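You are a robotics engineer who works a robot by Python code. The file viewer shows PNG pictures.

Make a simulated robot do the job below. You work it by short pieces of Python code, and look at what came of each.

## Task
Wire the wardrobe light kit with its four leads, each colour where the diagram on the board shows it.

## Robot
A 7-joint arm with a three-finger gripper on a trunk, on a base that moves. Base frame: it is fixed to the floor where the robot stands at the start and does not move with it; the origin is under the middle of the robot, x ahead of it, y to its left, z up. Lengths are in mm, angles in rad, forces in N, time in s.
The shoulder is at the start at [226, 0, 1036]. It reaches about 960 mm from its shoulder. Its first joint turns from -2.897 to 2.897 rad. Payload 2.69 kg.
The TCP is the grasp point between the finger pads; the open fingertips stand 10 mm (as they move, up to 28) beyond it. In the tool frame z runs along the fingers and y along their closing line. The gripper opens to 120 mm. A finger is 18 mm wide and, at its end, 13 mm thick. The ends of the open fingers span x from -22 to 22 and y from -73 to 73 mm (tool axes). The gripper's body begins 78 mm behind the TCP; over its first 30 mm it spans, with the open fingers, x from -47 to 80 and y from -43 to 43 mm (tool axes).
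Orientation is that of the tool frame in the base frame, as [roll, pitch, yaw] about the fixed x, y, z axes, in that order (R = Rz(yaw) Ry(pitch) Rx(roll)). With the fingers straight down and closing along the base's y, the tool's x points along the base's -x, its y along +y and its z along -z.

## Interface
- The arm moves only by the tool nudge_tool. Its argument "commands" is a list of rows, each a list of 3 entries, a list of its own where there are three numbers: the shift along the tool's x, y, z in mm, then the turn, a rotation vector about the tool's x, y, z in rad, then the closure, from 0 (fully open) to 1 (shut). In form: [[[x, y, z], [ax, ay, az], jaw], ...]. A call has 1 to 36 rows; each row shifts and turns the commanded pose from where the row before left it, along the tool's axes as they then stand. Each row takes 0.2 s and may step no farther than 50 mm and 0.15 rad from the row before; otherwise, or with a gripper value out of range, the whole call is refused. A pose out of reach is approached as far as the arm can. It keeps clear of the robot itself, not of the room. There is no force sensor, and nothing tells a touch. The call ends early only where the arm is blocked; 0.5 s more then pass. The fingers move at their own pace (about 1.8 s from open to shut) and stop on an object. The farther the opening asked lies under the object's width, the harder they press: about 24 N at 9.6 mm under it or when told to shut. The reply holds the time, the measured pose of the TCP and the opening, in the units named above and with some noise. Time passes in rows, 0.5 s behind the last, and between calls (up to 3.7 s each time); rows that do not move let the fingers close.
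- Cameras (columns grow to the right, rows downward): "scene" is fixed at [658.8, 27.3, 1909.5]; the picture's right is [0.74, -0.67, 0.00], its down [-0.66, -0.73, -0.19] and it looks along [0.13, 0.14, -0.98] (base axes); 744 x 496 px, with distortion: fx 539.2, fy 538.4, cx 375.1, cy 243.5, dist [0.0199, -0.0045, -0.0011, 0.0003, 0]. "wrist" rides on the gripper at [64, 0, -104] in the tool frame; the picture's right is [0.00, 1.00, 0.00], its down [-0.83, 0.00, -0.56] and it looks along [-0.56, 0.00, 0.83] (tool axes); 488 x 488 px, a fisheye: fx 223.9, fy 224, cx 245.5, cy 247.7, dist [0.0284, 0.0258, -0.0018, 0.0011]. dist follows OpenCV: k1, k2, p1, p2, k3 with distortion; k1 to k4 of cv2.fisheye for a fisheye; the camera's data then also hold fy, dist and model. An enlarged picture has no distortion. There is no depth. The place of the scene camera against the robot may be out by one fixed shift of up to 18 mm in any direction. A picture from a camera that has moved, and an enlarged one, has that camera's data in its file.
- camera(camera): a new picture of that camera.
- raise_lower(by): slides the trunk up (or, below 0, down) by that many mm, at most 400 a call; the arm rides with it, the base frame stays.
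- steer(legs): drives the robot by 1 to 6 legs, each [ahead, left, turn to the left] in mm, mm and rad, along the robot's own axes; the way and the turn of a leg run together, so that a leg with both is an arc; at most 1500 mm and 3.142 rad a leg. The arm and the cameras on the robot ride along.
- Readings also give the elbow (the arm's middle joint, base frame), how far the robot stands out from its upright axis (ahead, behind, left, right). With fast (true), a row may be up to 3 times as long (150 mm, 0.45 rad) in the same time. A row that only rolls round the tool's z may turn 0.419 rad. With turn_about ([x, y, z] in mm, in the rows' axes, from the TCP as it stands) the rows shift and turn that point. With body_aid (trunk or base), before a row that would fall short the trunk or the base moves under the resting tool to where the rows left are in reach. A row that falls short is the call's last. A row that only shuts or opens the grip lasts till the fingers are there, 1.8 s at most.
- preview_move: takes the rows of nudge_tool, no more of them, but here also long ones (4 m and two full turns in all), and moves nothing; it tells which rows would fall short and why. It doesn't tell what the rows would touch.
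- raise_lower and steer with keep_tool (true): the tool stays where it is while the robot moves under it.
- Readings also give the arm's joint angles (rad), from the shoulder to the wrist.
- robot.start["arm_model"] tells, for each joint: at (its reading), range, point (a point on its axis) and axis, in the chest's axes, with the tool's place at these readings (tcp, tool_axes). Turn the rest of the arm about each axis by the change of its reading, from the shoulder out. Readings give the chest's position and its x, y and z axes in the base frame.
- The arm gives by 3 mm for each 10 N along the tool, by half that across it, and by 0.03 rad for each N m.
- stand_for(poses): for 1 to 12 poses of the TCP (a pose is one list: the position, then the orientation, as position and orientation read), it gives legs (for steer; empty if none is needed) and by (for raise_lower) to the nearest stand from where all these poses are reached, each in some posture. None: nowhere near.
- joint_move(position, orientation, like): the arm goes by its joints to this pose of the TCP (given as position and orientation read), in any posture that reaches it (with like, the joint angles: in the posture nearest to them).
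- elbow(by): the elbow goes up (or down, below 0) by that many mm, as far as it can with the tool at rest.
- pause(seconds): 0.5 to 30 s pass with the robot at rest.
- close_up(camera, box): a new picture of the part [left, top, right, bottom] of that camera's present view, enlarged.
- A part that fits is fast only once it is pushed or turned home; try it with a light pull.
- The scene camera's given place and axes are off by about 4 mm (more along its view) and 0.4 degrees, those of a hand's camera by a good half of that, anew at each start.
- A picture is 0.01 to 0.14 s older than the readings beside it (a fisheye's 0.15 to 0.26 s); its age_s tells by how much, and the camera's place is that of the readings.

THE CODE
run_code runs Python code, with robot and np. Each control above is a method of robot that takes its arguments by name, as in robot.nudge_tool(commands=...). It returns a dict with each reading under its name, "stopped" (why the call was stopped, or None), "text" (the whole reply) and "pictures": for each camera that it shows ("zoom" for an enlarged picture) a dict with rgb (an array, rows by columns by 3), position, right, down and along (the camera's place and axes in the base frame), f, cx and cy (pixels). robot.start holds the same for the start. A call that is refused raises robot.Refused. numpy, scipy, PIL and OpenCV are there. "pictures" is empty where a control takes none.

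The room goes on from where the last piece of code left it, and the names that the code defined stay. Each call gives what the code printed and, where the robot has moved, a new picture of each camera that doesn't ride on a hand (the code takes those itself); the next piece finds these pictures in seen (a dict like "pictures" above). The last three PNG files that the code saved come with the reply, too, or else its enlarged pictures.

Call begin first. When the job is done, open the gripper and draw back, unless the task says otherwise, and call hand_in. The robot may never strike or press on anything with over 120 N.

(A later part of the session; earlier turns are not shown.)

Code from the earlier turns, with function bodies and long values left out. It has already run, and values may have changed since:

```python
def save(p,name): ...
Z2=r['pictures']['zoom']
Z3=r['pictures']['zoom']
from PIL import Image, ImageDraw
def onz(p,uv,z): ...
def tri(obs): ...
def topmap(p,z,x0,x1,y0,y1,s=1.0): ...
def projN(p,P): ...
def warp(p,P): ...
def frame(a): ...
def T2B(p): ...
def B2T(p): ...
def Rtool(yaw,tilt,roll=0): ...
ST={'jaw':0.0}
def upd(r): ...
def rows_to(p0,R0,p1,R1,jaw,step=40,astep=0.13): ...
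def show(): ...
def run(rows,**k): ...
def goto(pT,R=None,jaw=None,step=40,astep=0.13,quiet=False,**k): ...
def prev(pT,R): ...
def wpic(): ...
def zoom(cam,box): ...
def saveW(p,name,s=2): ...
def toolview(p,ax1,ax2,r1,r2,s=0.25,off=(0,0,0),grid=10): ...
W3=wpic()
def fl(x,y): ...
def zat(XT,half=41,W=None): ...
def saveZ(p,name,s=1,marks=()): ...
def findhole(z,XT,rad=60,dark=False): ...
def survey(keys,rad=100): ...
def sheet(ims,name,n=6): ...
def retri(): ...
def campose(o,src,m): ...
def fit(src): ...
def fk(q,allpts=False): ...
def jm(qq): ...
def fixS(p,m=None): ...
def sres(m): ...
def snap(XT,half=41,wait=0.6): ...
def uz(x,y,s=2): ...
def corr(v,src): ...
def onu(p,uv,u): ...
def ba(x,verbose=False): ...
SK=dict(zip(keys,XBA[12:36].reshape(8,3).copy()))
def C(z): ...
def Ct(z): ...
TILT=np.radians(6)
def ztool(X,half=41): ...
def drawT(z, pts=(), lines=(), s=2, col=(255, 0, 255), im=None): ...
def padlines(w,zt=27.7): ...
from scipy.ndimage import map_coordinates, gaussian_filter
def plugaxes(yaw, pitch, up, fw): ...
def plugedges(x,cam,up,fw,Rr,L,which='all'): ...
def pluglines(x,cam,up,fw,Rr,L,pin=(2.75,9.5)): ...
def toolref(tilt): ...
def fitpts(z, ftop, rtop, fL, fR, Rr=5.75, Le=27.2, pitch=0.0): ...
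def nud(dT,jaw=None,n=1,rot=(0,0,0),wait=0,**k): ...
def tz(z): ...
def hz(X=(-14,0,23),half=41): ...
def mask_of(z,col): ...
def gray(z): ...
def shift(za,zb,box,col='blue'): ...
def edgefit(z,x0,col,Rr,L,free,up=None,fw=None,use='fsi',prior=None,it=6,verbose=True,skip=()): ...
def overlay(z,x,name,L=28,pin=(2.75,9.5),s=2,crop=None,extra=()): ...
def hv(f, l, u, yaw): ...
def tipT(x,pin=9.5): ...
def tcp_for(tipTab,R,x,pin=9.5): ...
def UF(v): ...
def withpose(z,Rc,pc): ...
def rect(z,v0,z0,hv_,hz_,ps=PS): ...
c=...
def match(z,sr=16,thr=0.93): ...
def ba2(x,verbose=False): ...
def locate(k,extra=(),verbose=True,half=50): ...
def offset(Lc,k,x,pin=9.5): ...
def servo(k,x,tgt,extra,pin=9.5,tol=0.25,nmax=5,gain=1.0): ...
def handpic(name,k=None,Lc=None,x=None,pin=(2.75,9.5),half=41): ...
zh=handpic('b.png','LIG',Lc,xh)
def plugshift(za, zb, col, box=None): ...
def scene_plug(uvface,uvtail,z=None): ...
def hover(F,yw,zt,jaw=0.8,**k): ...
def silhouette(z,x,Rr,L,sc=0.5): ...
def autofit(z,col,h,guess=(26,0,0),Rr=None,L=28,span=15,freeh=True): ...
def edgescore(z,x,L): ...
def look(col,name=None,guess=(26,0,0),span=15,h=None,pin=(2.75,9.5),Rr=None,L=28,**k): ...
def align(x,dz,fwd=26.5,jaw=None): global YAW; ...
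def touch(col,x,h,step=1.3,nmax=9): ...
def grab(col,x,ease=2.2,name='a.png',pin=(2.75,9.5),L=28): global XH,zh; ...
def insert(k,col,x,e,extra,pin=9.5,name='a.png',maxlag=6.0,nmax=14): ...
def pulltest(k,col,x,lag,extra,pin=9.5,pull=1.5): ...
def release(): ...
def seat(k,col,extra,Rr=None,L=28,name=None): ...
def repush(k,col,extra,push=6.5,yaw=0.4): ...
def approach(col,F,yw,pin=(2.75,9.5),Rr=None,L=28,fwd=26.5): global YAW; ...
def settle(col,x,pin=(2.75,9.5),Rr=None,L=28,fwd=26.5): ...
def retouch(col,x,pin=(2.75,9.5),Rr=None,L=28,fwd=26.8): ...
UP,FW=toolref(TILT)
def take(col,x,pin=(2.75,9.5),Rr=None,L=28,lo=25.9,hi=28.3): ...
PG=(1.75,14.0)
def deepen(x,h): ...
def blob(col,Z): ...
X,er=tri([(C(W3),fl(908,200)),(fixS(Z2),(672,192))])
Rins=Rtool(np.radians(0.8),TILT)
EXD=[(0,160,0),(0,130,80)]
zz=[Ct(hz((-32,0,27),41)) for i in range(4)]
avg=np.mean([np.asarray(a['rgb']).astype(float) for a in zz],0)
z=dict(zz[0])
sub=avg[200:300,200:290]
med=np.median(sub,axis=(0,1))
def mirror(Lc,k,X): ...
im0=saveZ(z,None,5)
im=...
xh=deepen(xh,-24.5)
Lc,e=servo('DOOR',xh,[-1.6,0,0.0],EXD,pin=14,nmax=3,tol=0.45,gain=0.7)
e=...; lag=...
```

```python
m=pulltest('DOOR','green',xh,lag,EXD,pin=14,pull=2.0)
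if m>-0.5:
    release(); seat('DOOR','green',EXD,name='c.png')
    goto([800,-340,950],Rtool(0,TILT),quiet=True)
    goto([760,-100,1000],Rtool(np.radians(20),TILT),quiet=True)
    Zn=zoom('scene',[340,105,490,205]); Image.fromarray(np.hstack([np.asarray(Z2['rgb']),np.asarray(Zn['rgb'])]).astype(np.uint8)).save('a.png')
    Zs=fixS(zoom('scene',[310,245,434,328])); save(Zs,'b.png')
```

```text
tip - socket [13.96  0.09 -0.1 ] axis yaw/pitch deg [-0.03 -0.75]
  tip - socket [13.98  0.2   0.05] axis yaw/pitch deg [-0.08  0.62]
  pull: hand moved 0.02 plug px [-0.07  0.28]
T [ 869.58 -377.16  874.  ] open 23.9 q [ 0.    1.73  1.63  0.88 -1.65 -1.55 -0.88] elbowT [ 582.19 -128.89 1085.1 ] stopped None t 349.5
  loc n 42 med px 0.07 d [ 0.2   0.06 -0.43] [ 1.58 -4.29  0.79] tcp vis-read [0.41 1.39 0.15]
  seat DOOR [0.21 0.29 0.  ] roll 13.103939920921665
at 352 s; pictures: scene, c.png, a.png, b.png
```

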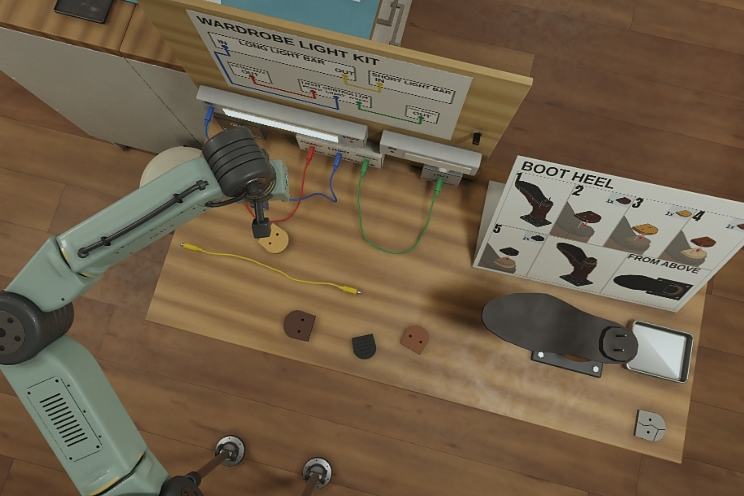

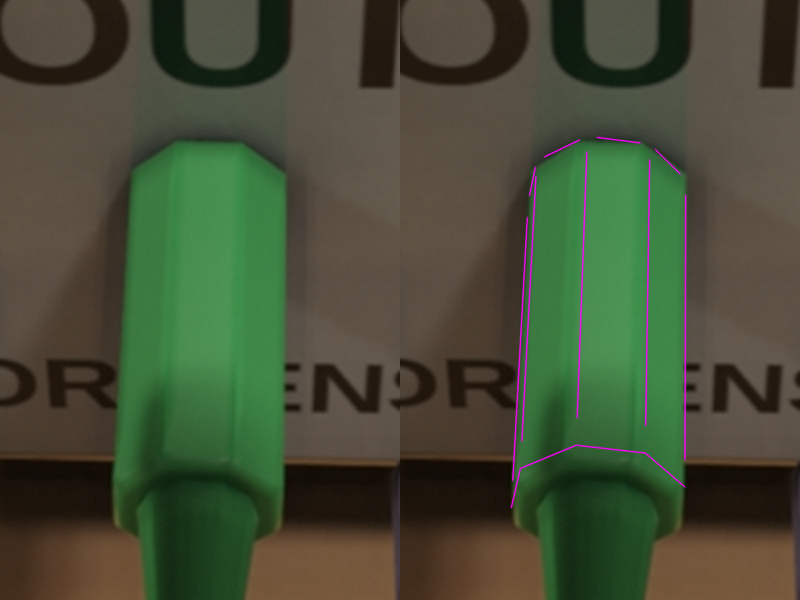

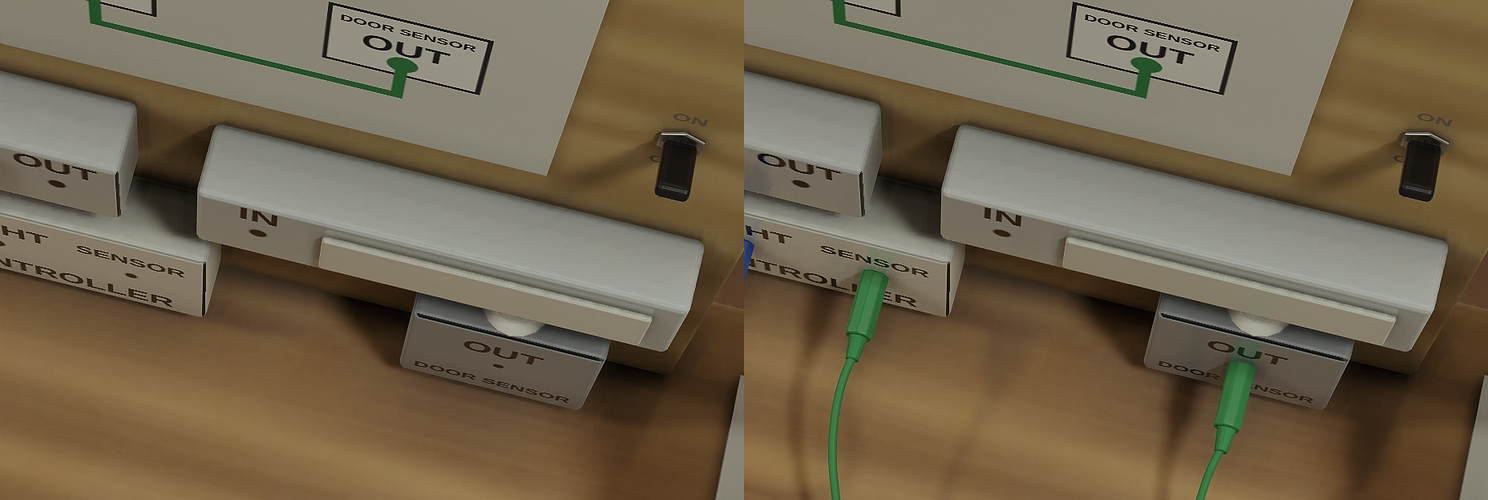

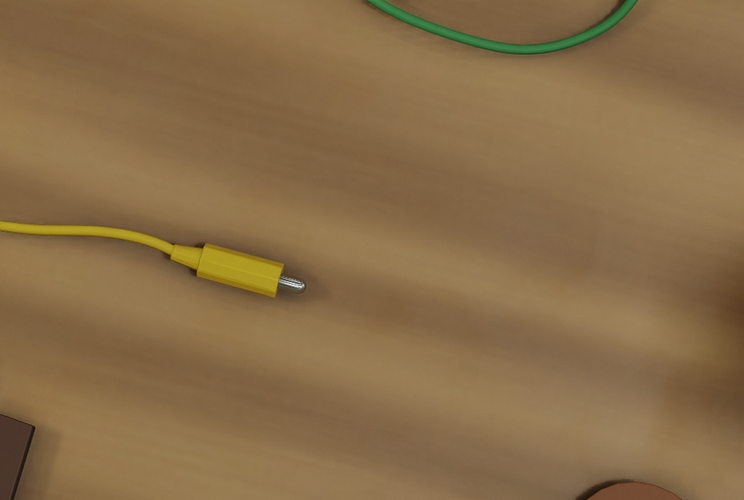

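```python
goto([740,-150,1000],Rtool(np.radians(45),TILT),quiet=True)
Zs=fixS(zoom('scene',[160,210,284,293])); save(Zs,'c.png'); print(blob('yellow',Zs))
F,yw=scene_plug((57,215),(92,222),fixS(Z3)); print(F,np.degrees(yw))
c=blob('yellow',Zs)[0]; yw=np.radians(c[1]%180); F=np.r_[c[0]+14.3*np.array([np.cos(yw),np.sin(yw)]),786]; print(F,np.degrees(yw))
if np.hypot(F[0]-661,F[1]-112)<15:
    x=approach('yellow',F,yw)
```

```text
[]
[658.76 106.83 786.3 ] 93.04777990066965
Traceback (most recent call last):
  File "code75", line 4, in <module>
    c=blob('yellow',Zs)[0]; yw=np.radians(c[1]%180); F=np.r_[c[0]+14.3*np.array([np.cos(yw),np.sin(yw)]),786]; print(F,np.degrees(yw))
      ~~~~~~~~~~~~~~~~~^^^
IndexError: list index out of range
at 354 s; pictures: scene, c.png
```

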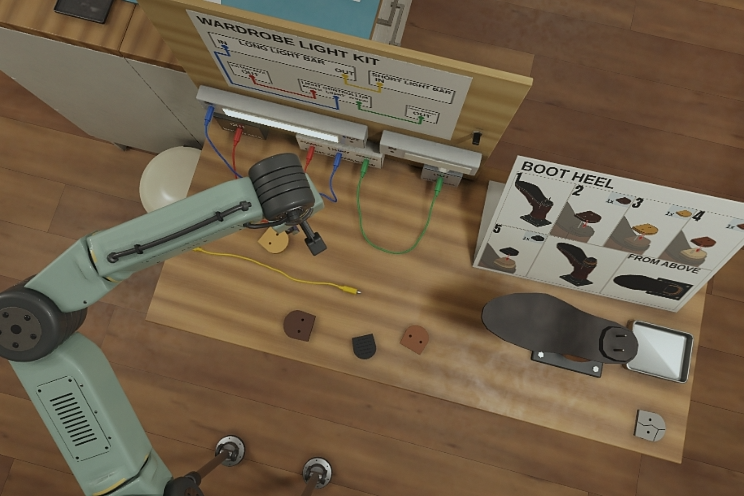

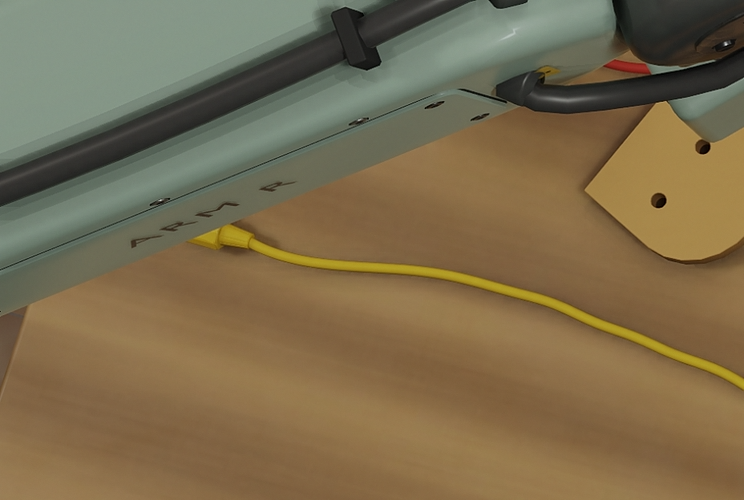

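```python
F,yw=scene_plug((146,215),(225,233),Zs); print(F,np.degrees(yw))
goto([680,40,950],Rtool(np.radians(80),TILT),quiet=True)
x=approach('yellow',F,yw)
z=Ct(hz((-8,0,26),50)); m_=mask_of(z,'yellow'); Image.fromarray(np.clip(m_[::-1,::-1]*600+128,0,255).astype(np.uint8)).save('b.png')
```

```text
[659.89 104.53 786.3 ] 91.53850841481906
T [660.8   79.21 836.  ] open 23.9 q [-1.3   1.75  1.6   1.96 -1.64 -1.55 -2.24] elbowT [ 350.36  237.35 1098.1 ] stopped None t 357.2
  err [0.21 0.67 1.  ] [-0.0068, -0.0063, -0.002]
  plug fwd 24.47 left -3.18 h -49.90 (expected -49.90) yaw -2.40 roll 4.7 score 3.9
  plug fwd 28.09 left 0.05 h -31.80 (expected -31.80) yaw -0.09 roll 4.6 score 3.7
at 359 s; pictures: scene, a.png, b.png
```

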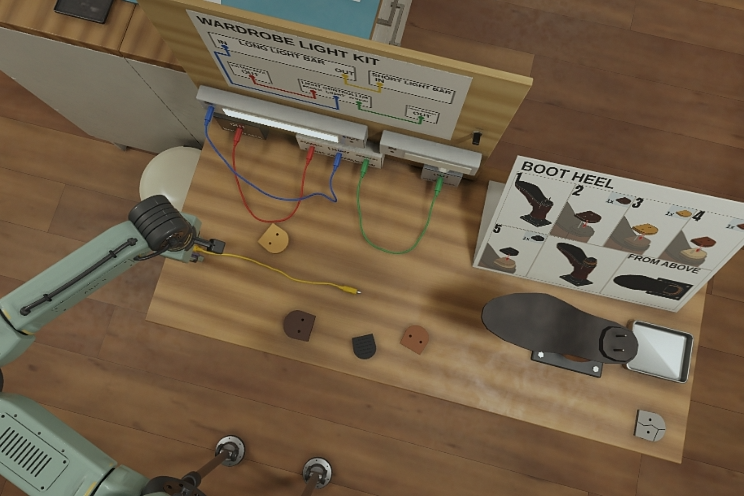

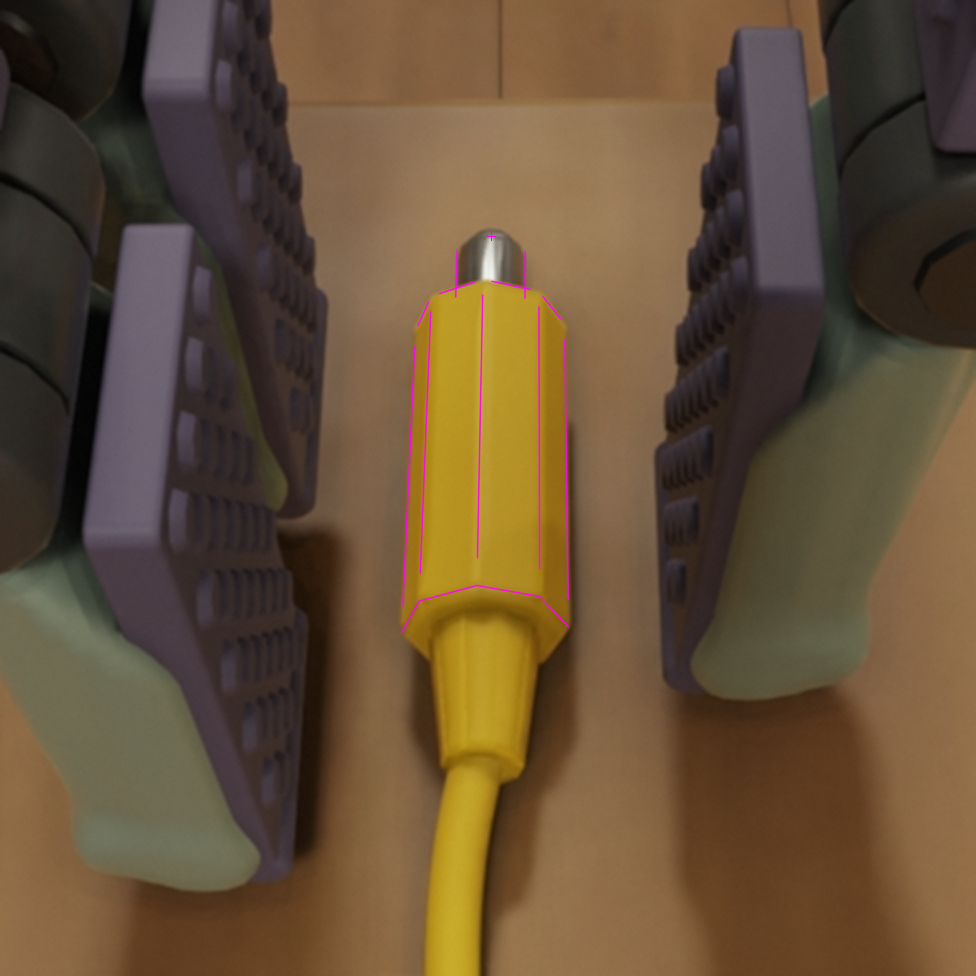

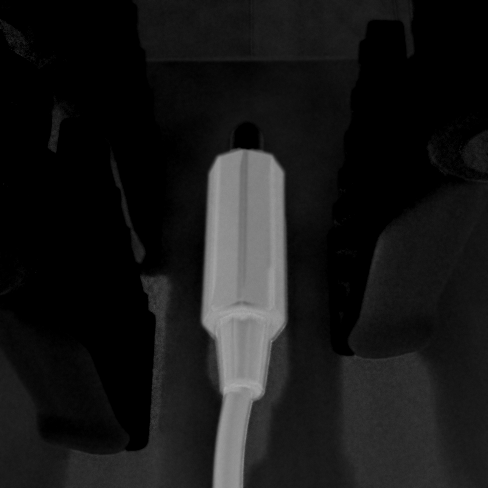

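```python
def take(col,x,pin=(2.75,9.5),Rr=None,L=28,lo=25.9,hi=28.3,fwd=26.8):
    x=settle(col,x,pin,Rr,L,fwd=fwd)
    for i in range(3):
        if lo<np.dot(x[:3],FW)<hi and abs(x[1])<1.0: return grab(col,x,pin=pin,L=L)
        if i<2: x=retouch(col,x,pin,Rr,L,fwd=fwd)
    print('not gripped'); return None
xh=take('yellow',x,lo=26.6,hi=28.6,fwd=27.5)
if xh is not None: xh=deepen(xh,-24.05); XH=xh; print(xh[:3],np.dot(xh[:3],FW))
```

```text
plug fwd 25.71 left 0.68 h -26.70 (expected -26.70) yaw -0.16 roll 4.2 score 4.0
   down 0 [-0.1   5.91] 0.999 811.9 -198.7
   down 1 [0.19 6.17] 0.999 811.0 -198.7
   down 2 [-0.62  3.59] 0.998 810.0 -198.7
   down 3 [-0.09  0.39] 0.999 809.9 -198.7
   down 4 [-0.05  0.27] 0.999 809.9 -198.7
  plug fwd 26.30 left 0.59 h -23.60 (expected -23.60) yaw 0.23 roll -1.6 score 3.7
  plug fwd 26.70 left -0.36 h -25.30 (expected -25.30) yaw 0.34 roll -1.2 score 3.6
   down 0 [9.19 8.45] 0.998 809.5 -198.7
   down 1 [-0.28  0.51] 0.998 809.3 -198.7
   down 2 [-0.14  0.48] 0.998 809.2 -198.7
  plug fwd 27.13 left 0.97 h -23.60 (expected -23.60) yaw 0.23 roll -1.7 score 3.8
  on closing [-8.59  2.27] 0.9973458647727966 open 12.1
  after lift [-8.63  2.25] 0.9952049851417542 open 12.1
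fit face [-24.9   -0.12  26.35] h -23.6 fwd 27.52 yaw/pitch/roll [-1.35  0.   -3.32] R 5.872 mad 0.34
[-25.24  -0.11  26.83] 27.903687769633546
at 370 s; pictures: scene, b.png, a.png
```

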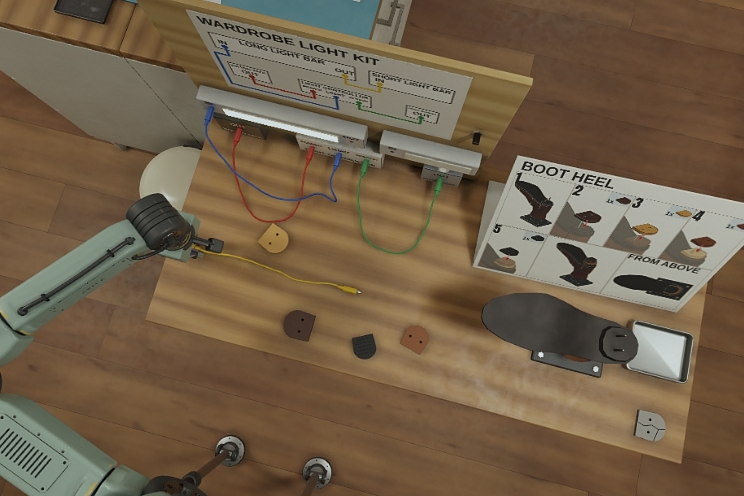

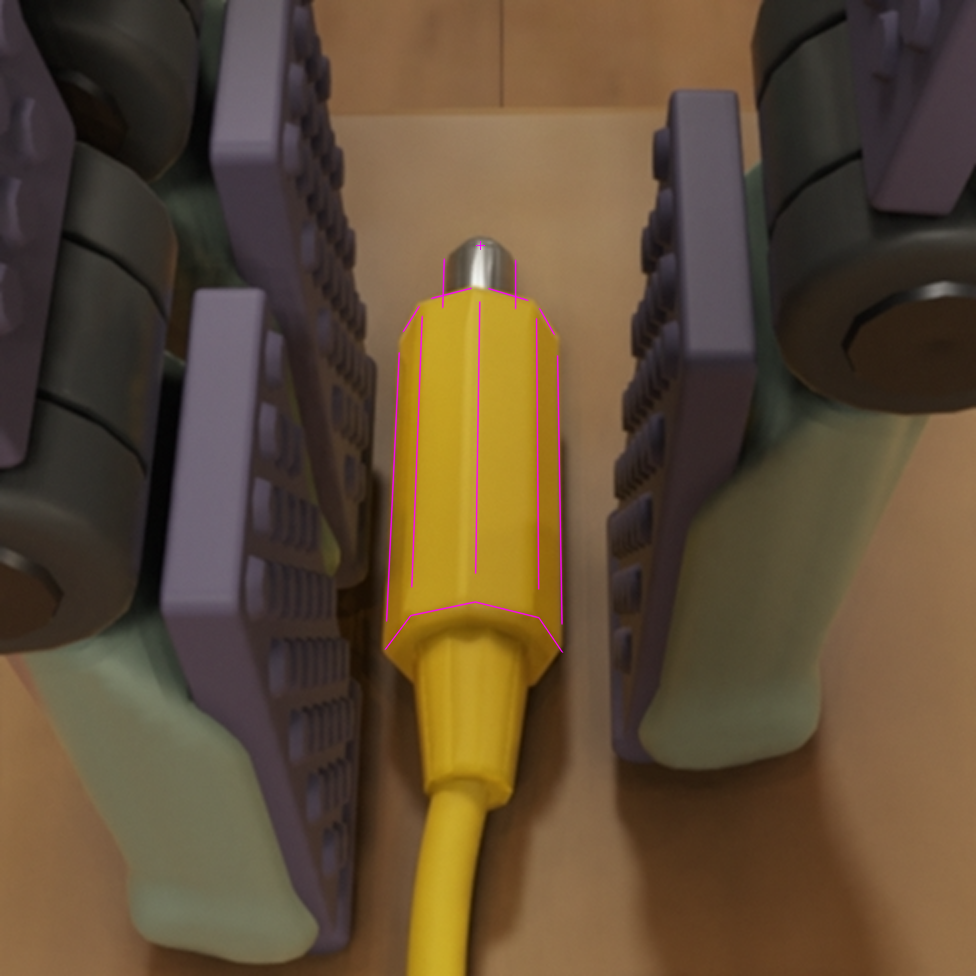

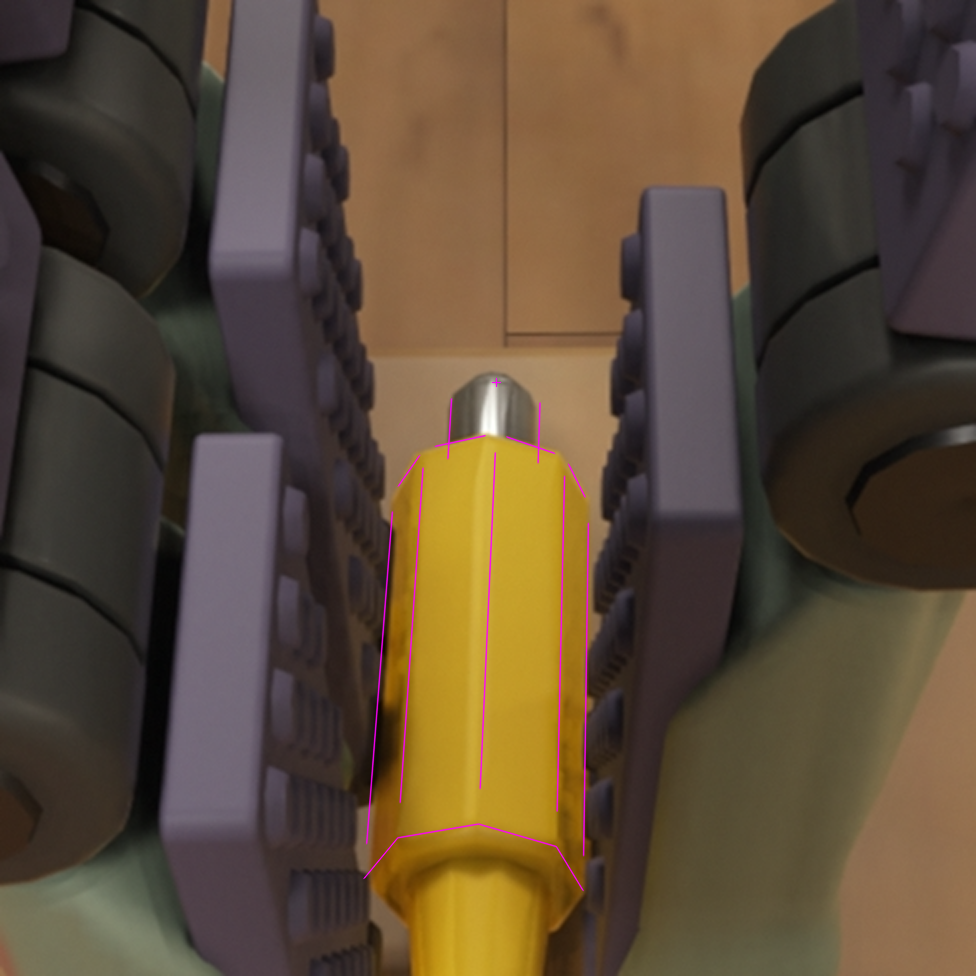

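```python
goto([660,35,900],Rtool(np.radians(88),TILT),step=20,quiet=True)
goto([675,-45,1000],Rtool(np.radians(65),TILT),step=20,astep=0.1,quiet=True)
goto([755,-125,1030],Rtool(np.radians(25),TILT),step=20,astep=0.1,quiet=True)
goto([825,-185,1000],Rtool(np.radians(2),TILT),step=20,astep=0.1,quiet=True)
Rins=Rtool(np.radians(1.0),TILT)
goto(tcp_for(SK['LOUT']+[-30,0,12],Rins,xh),Rins,step=20,astep=0.1)
saveW(wpic(),'a.png')
z=handpic(None); print('plug shift',plugshift(zh,z,'yellow'))
EXO=[(0,-75,0),(0,90,-90),(0,-180,-85)]
Lc,e=servo('LOUT',xh,[-11,0,0],EXO,nmax=1)
Lc,e=servo('LOUT',xh,[-3.5,0,0.1],EXO,nmax=3,tol=0.4,gain=0.8)
z=handpic('b.png','LOUT',Lc,xh); print('plug shift',plugshift(zh,z,'yellow'))
```

```text
T [ 850.92 -192.77  948.8 ] open 12.1 q [-0.47  1.78  1.46  1.25 -1.67 -1.67 -0.8 ] elbowT [ 552.42   34.57 1114.8 ] stopped None t 377.6
  err [-3.23 -1.31 -1.63] [0.0028, 0.0007, 0.0018]
plug shift (array([-2.11,  0.64], dtype=float32), 0.9498265385627747)
  loc n 41 med px 0.09 d [-0.65 -0.26  0.11] [ 1.77 -2.5   0.43] tcp vis-read [0.83 2.01 0.61]
  tip - socket [-32.36   0.69  11.06] axis yaw/pitch deg [-0.3   0.11]
  loc n 40 med px 0.14 d [ 1.4  -1.95  0.02] [ 0.01 -1.57 -0.9 ] tcp vis-read [-1.13  2.2   0.85]
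  tip - socket [-10.17   1.05  -0.04] axis yaw/pitch deg [-0.29  0.05]
  loc n 39 med px 0.1 d [ 1.42 -1.87 -0.06] [ 0.05 -1.35 -0.85] tcp vis-read [-1.13  2.26  0.85]
  tip - socket [-10.18   1.11  -0.05] axis yaw/pitch deg [-0.29  0.05]
  loc n 43 med px 0.06 d [ 0.02 -0.68 -0.12] [ 0.22 -3.62  0.01] tcp vis-read [ 0.75  2.35 -0.13]
  tip - socket [-5.    0.36 -0.  ] axis yaw/pitch deg [-0.29  0.09]
  loc n 43 med px 0.1 d [1.2  0.05 0.82] [ 0.03 -1.37  0.38] tcp vis-read [ 0.04  1.63 -0.06]
  tip - socket [-3.56 -0.11  0.03] axis yaw/pitch deg [-0.27  0.04]
plug shift (array([-0.62,  0.14], dtype=float32), 0.9643123745918274)
at 382 s; pictures: scene, a.png, b.png
```

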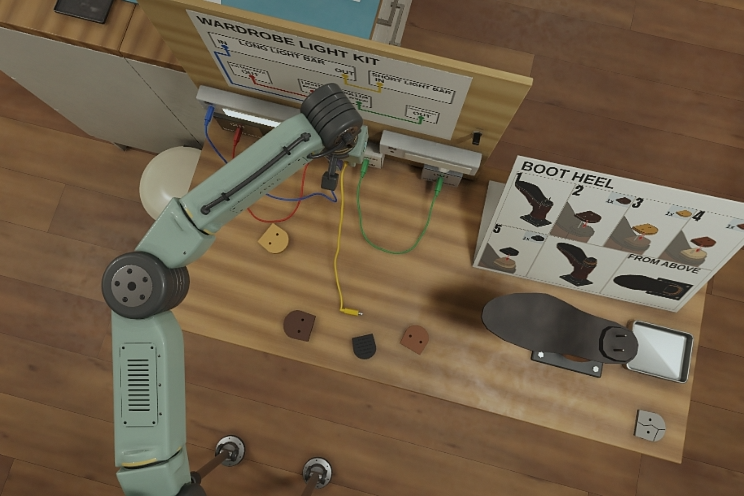

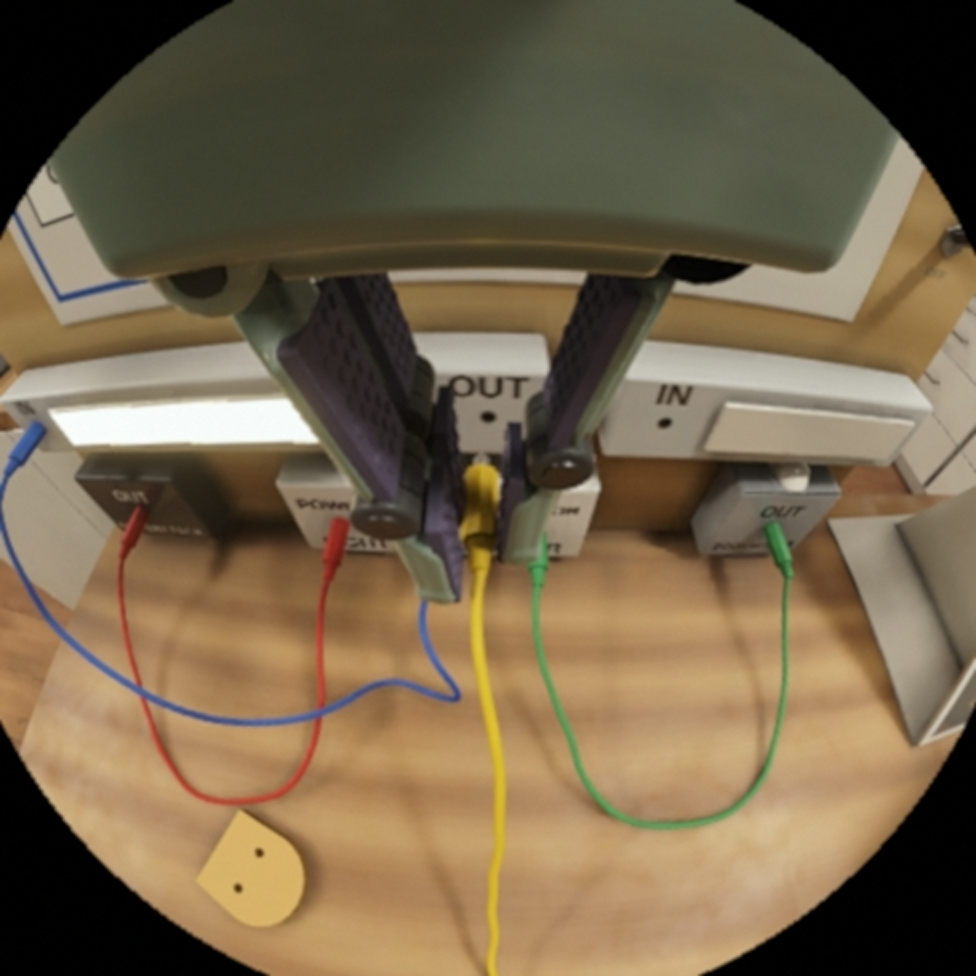

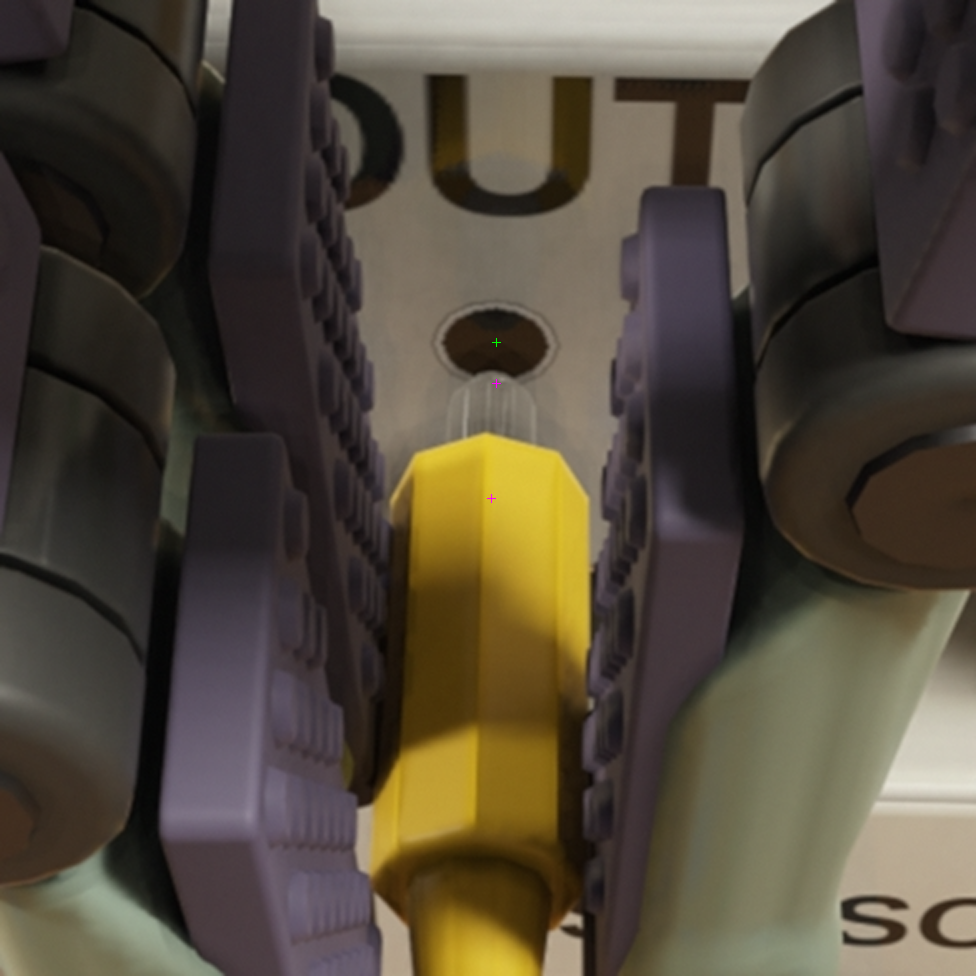

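```python
e,lag=insert('LOUT','yellow',xh,e,EXO)
```

```text
tip - socket [-1.13 -0.18 -0.03] axis yaw/pitch deg [-0.29  0.08]
   step 0 lag -0.1 plug px [0.09 0.08] 0.998 n 42 None
  tip - socket [0.84 0.06 0.19] axis yaw/pitch deg [-0.34 -0.02]
   step 1 lag 0.2 plug px [-0.78  0.83] 0.997 n 42 None
  tip - socket [2.41 0.04 0.16] axis yaw/pitch deg [-0.44 -0.18]
   step 2 lag 0.9 plug px [-0.84  0.83] 0.995 n 43 None
  tip - socket [3.81 0.04 0.17] axis yaw/pitch deg [-0.35 -0.43]
   step 3 lag 1.8 plug px [-0.97  0.99] 0.993 n 42 None
  tip - socket [4.79 0.1  0.21] axis yaw/pitch deg [-0.52 -0.63]
   step 4 lag 3.2 plug px [-1.46  1.09] 0.991 n 46 None
  tip - socket [7.12 0.16 0.25] axis yaw/pitch deg [-0.41 -0.53]
   step 5 lag 3.1 plug px [-1.55  0.78] 0.995 n 46 None
  tip - socket [9.28 0.15 0.31] axis yaw/pitch deg [-0.48 -0.59]
   step 6 lag 3.3 plug px [-1.76  0.52] 0.993 n 47 None
  tip - socket [9.34 0.11 0.19] axis yaw/pitch deg [-0.43 -0.85]
   step 7 lag 4.7 plug px [-1.75  0.42] 0.993 n 47 None
  tip - socket [10.05  0.13 -0.02] axis yaw/pitch deg [-0.45 -1.  ]
   step 8 lag 5.5 plug px [-1.82 -3.08] 0.992 n 52 None
  tip - socket [10.78  0.08 -0.24] axis yaw/pitch deg [-0.48 -1.16]
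   step 9 lag 6.3 plug px [-1.77 -6.99] 0.992 n 52 None
lag limit
at 391 s; pictures: scene, a.png
```

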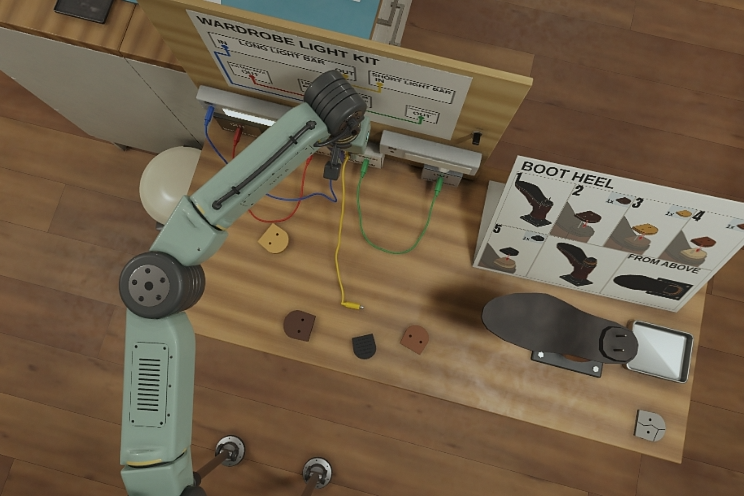

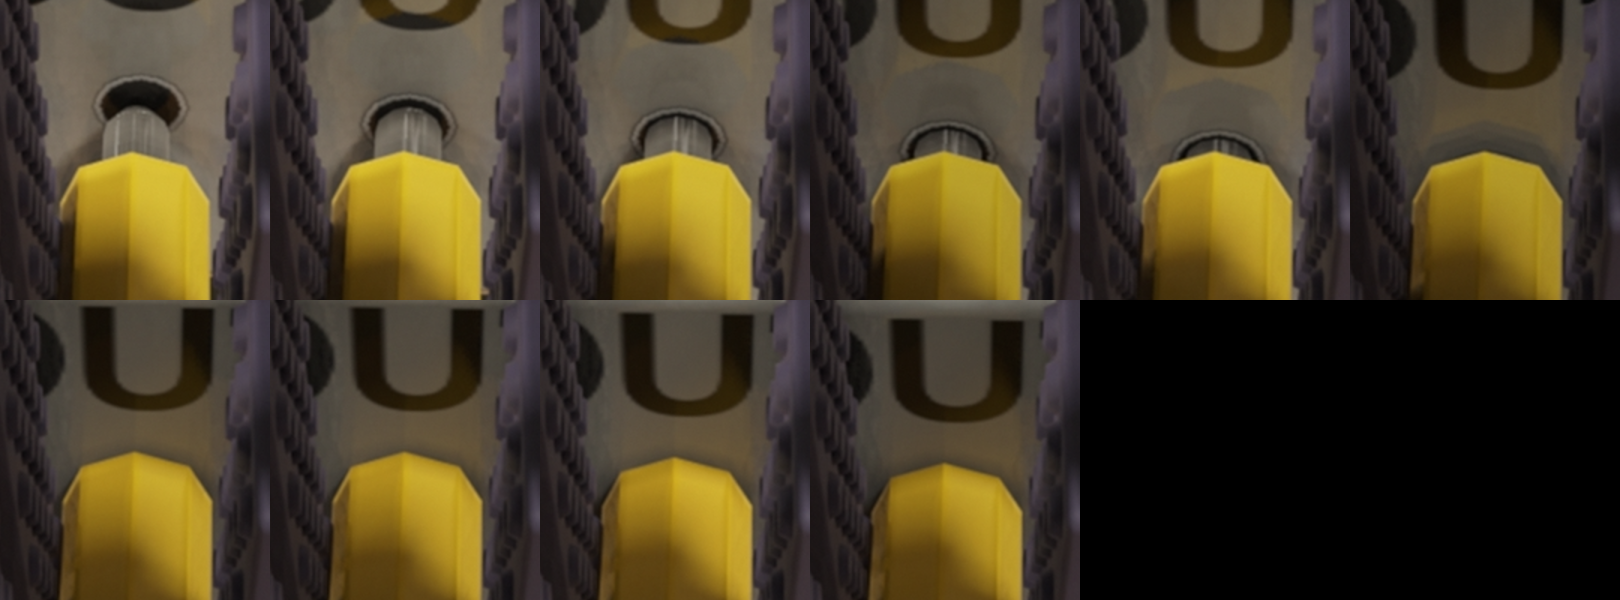

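```python
m=pulltest('LOUT','yellow',xh,lag,EXO,pull=2.0)
if m>-0.5:
    nud([1.0,0,0],wait=1); nud([0,0,0],jaw=0.865,wait=2); nud([-6,0,3],n=2); nud([0,0,0],jaw=0.8,wait=1); nud([-4,0,10],n=2); nud([-12,0,7],n=2,wait=3)
    seat('LOUT','yellow',EXO,name='c.png')
    goto([820,-170,1040],Rtool(0,TILT),quiet=True); upd(robot.pause(seconds=3))
    Zs=fixS(zoom('scene',[290,265,414,348])); save(Zs,'b.png'); print(blob('yellow',Zs))
```

```text
tip - socket [10.79  0.08 -0.24] axis yaw/pitch deg [-0.49 -1.17]
  tip - socket [10.73  0.17  0.1 ] axis yaw/pitch deg [-0.44  0.11]
  pull: hand moved -0.06 plug px [-0.25 -0.32]
  loc n 43 med px 0.06 d [-0.71 -0.72 -0.67] [ 2.19 -2.47  0.16] tcp vis-read [0.34 1.75 0.32]
  seat LOUT [0.29 0.15 0.  ] roll -0.6117583541296772
[(array([ 626.9 , -266.48]), np.float64(93.05120020912605), np.int32(2411))]
at 402 s; pictures: scene, c.png, b.png
```

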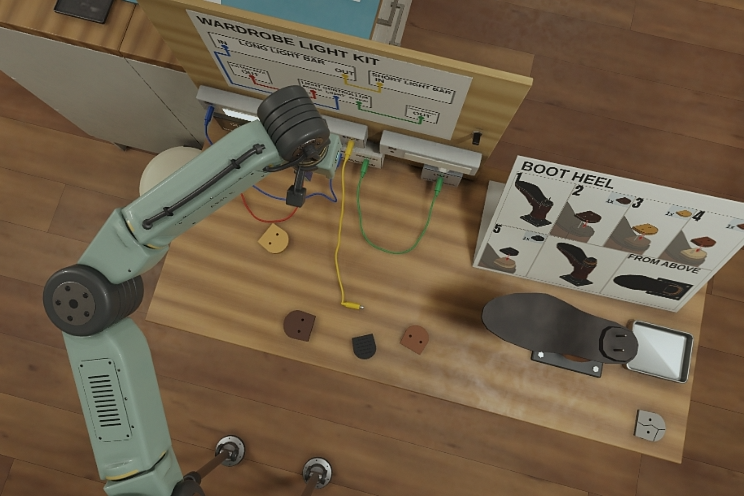

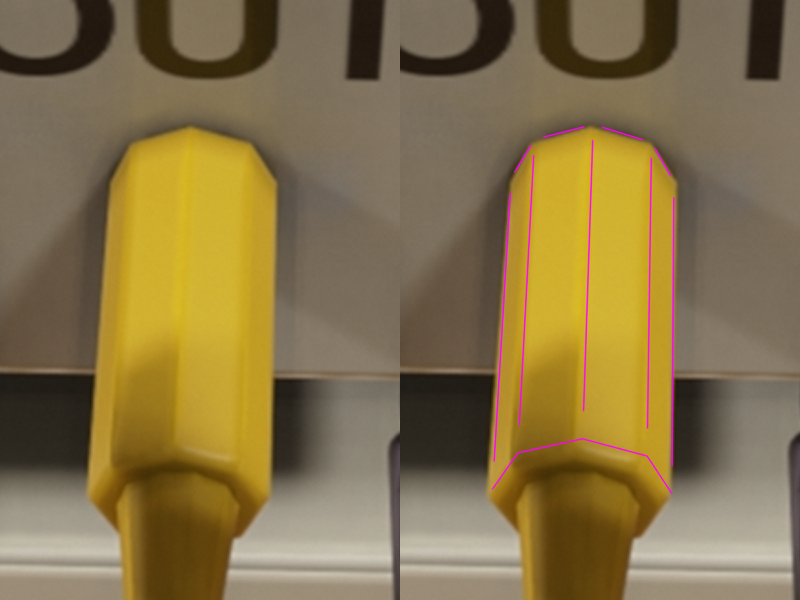

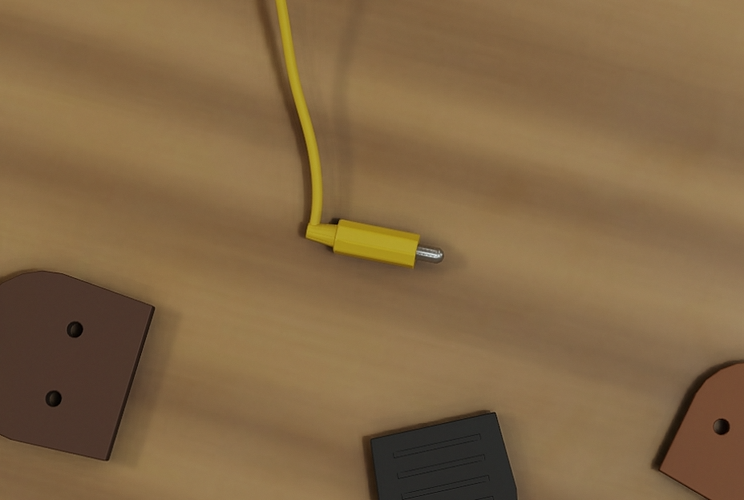

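```python
F,yw=scene_plug((416,251),(336,236),Zs); print(F,np.degrees(yw))
goto([690,-230,1000],Rtool(np.radians(-45),TILT),quiet=True)
goto([F[0]-9*np.cos(yw),F[1]-9*np.sin(yw),930],Rtool(yw,0),quiet=True)
goto([F[0]-9*np.cos(yw),F[1]-9*np.sin(yw),835],Rtool(yw,0)); YAW=yw; upd(robot.pause(seconds=0.5))
UP,FW=toolref(0)
z,x=look('yellow',guess=(9,0,0),freeh=False)
align(x,819-ST['p'][2],fwd=9)
z,x=look('yellow','a.png',guess=(9,0,0),freeh=False,span=5); show()
```

```text
[ 627.79 -280.63  786.3 ] -86.16546807023059
T [ 627.75 -273.77  834.9 ] open 24.1 q [-0.59  1.63  1.51  2.03 -1.65 -1.6   0.07] elbowT [ 544.43   78.34 1059.1 ] stopped None t 406.1
  err [ 0.56 -2.11 -0.1 ] [0.0036, -0.001, -0.0013]
  plug fwd 8.69 left -0.47 h -49.70 (expected -49.70) yaw -0.77 roll -11.3 score 4.2
  plug fwd 10.06 left 0.81 h -32.00 (expected -32.00) yaw 0.12 roll -12.2 score 4.0
T [ 626.48 -271.14  818.2 ] open 24.1 q [-0.6   1.6   1.54  2.04 -1.62 -1.58  0.08] elbowT [ 543.14   80.38 1048.1 ] stopped None t 407.6
at 408 s; pictures: scene, a.png
```

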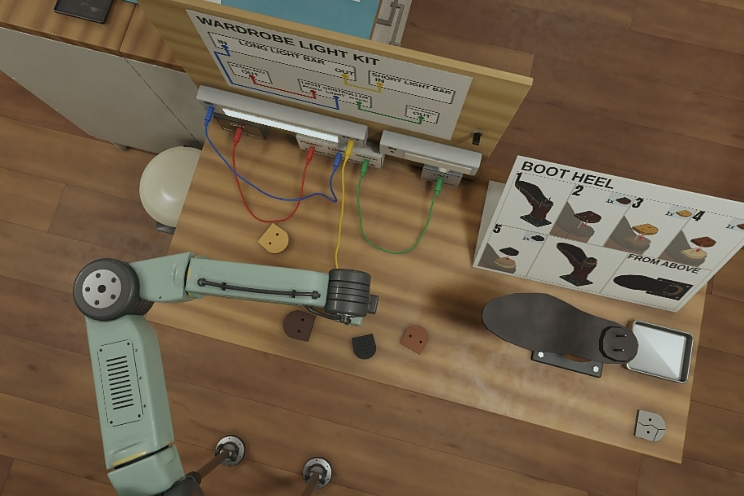

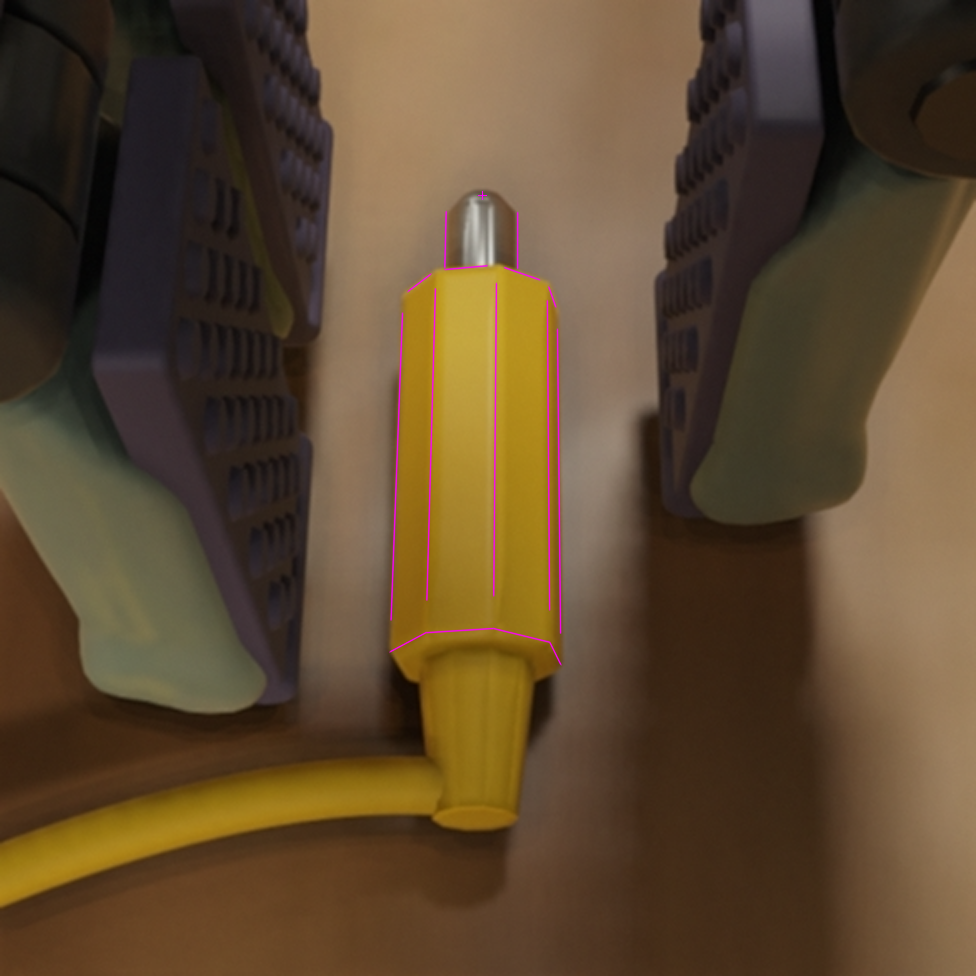

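```python
align(x,-8.3,fwd=8.5); show()
nud([0,0,0],jaw=1.0,wait=3); print(ST['r']['opening'])
nud([3,0,10],n=2,wait=1)
dy=np.radians(-78); nud([-8,20,0],rot=UP*dy,n=14,wait=2); YAW+=dy; show()
saveW(wpic(),'a.png')
```

```text
T [ 627.43 -272.96  809.8 ] open 24.1 q [-0.59  1.59  1.56  2.04 -1.6  -1.57  0.09] elbowT [ 541.61   77.68 1041.6 ] stopped None t 408.5
11.9
T [ 623.44 -252.63  821.5 ] open 11.9 q [-0.65  1.6   1.51  2.07 -1.63 -1.61  1.47] elbowT [ 532.43   96.86 1040.5 ] stopped None t 413.9
at 414 s; pictures: scene, a.png
```

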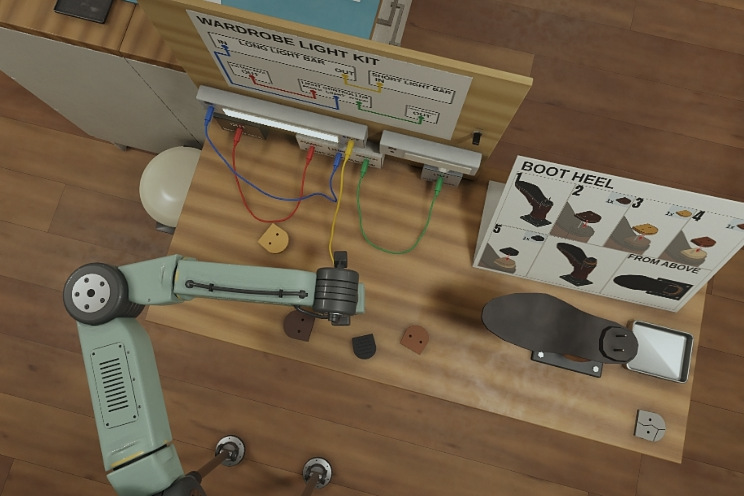

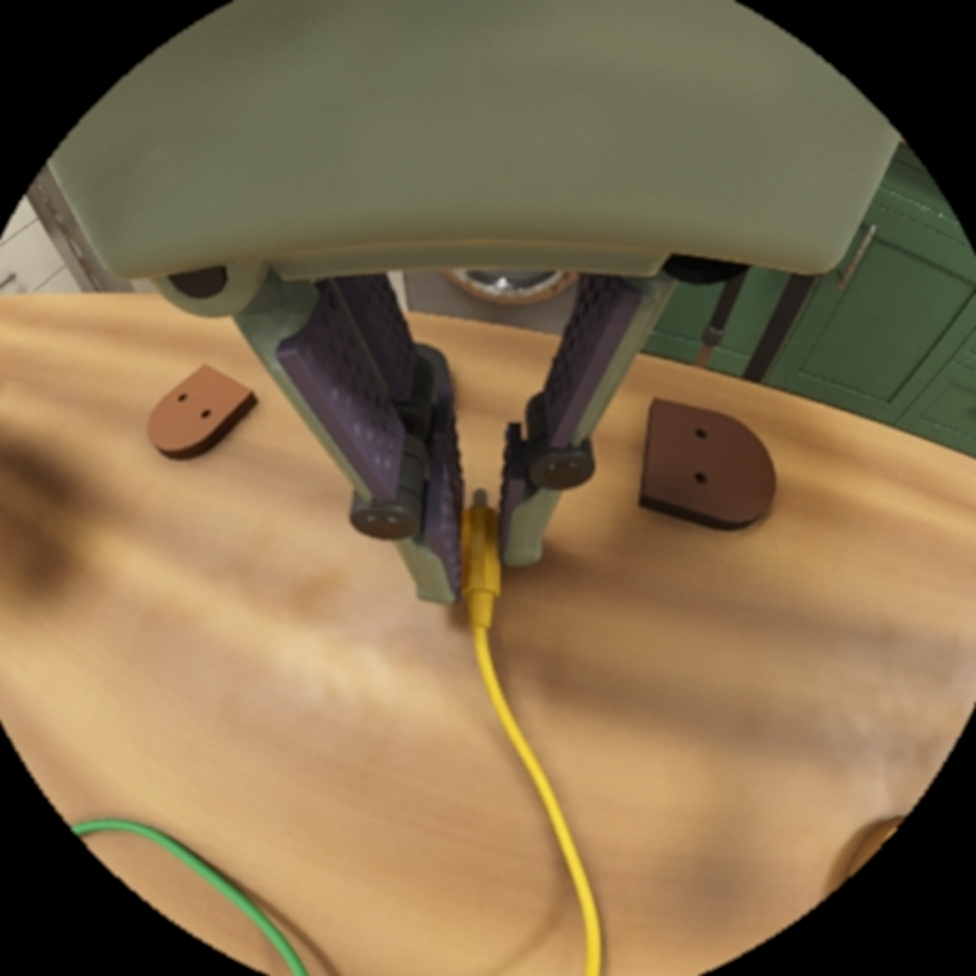

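```python
nud([0,0,-10.2],n=3,wait=2); show()
nud([0,0,0],jaw=0.86,wait=5); a=saveZ(hz((5,0,26),50),None,1)
nud([0,0,0],jaw=0.8,wait=5); b=saveZ(hz((5,0,26),50),None,1)
nud([0,0,24],n=2,wait=5); upd(robot.pause(seconds=2))
z,x=look('yellow',guess=(9,0,0),span=15,freeh=False)
F=B2T(ST['p']+ST['R']@x[:3]); yw=YAW+x[3]; print(F,np.degrees(yw))
sheet([a,b,overlay(z,x,None,s=1)],'a.png',3)
```

```text
T [ 624.71 -251.79  809.7 ] open 11.9 q [-0.65  1.58  1.53  2.08 -1.6  -1.6   1.47] elbowT [ 534.99   96.02 1033.1 ] stopped None t 415.2
  plug fwd 7.45 left 2.10 h -48.60 (expected -48.60) yaw 1.57 roll 11.5 score 3.5
[ 616.4  -257.18  786.22] -163.36115096996778
at 422 s; pictures: scene, a.png
```

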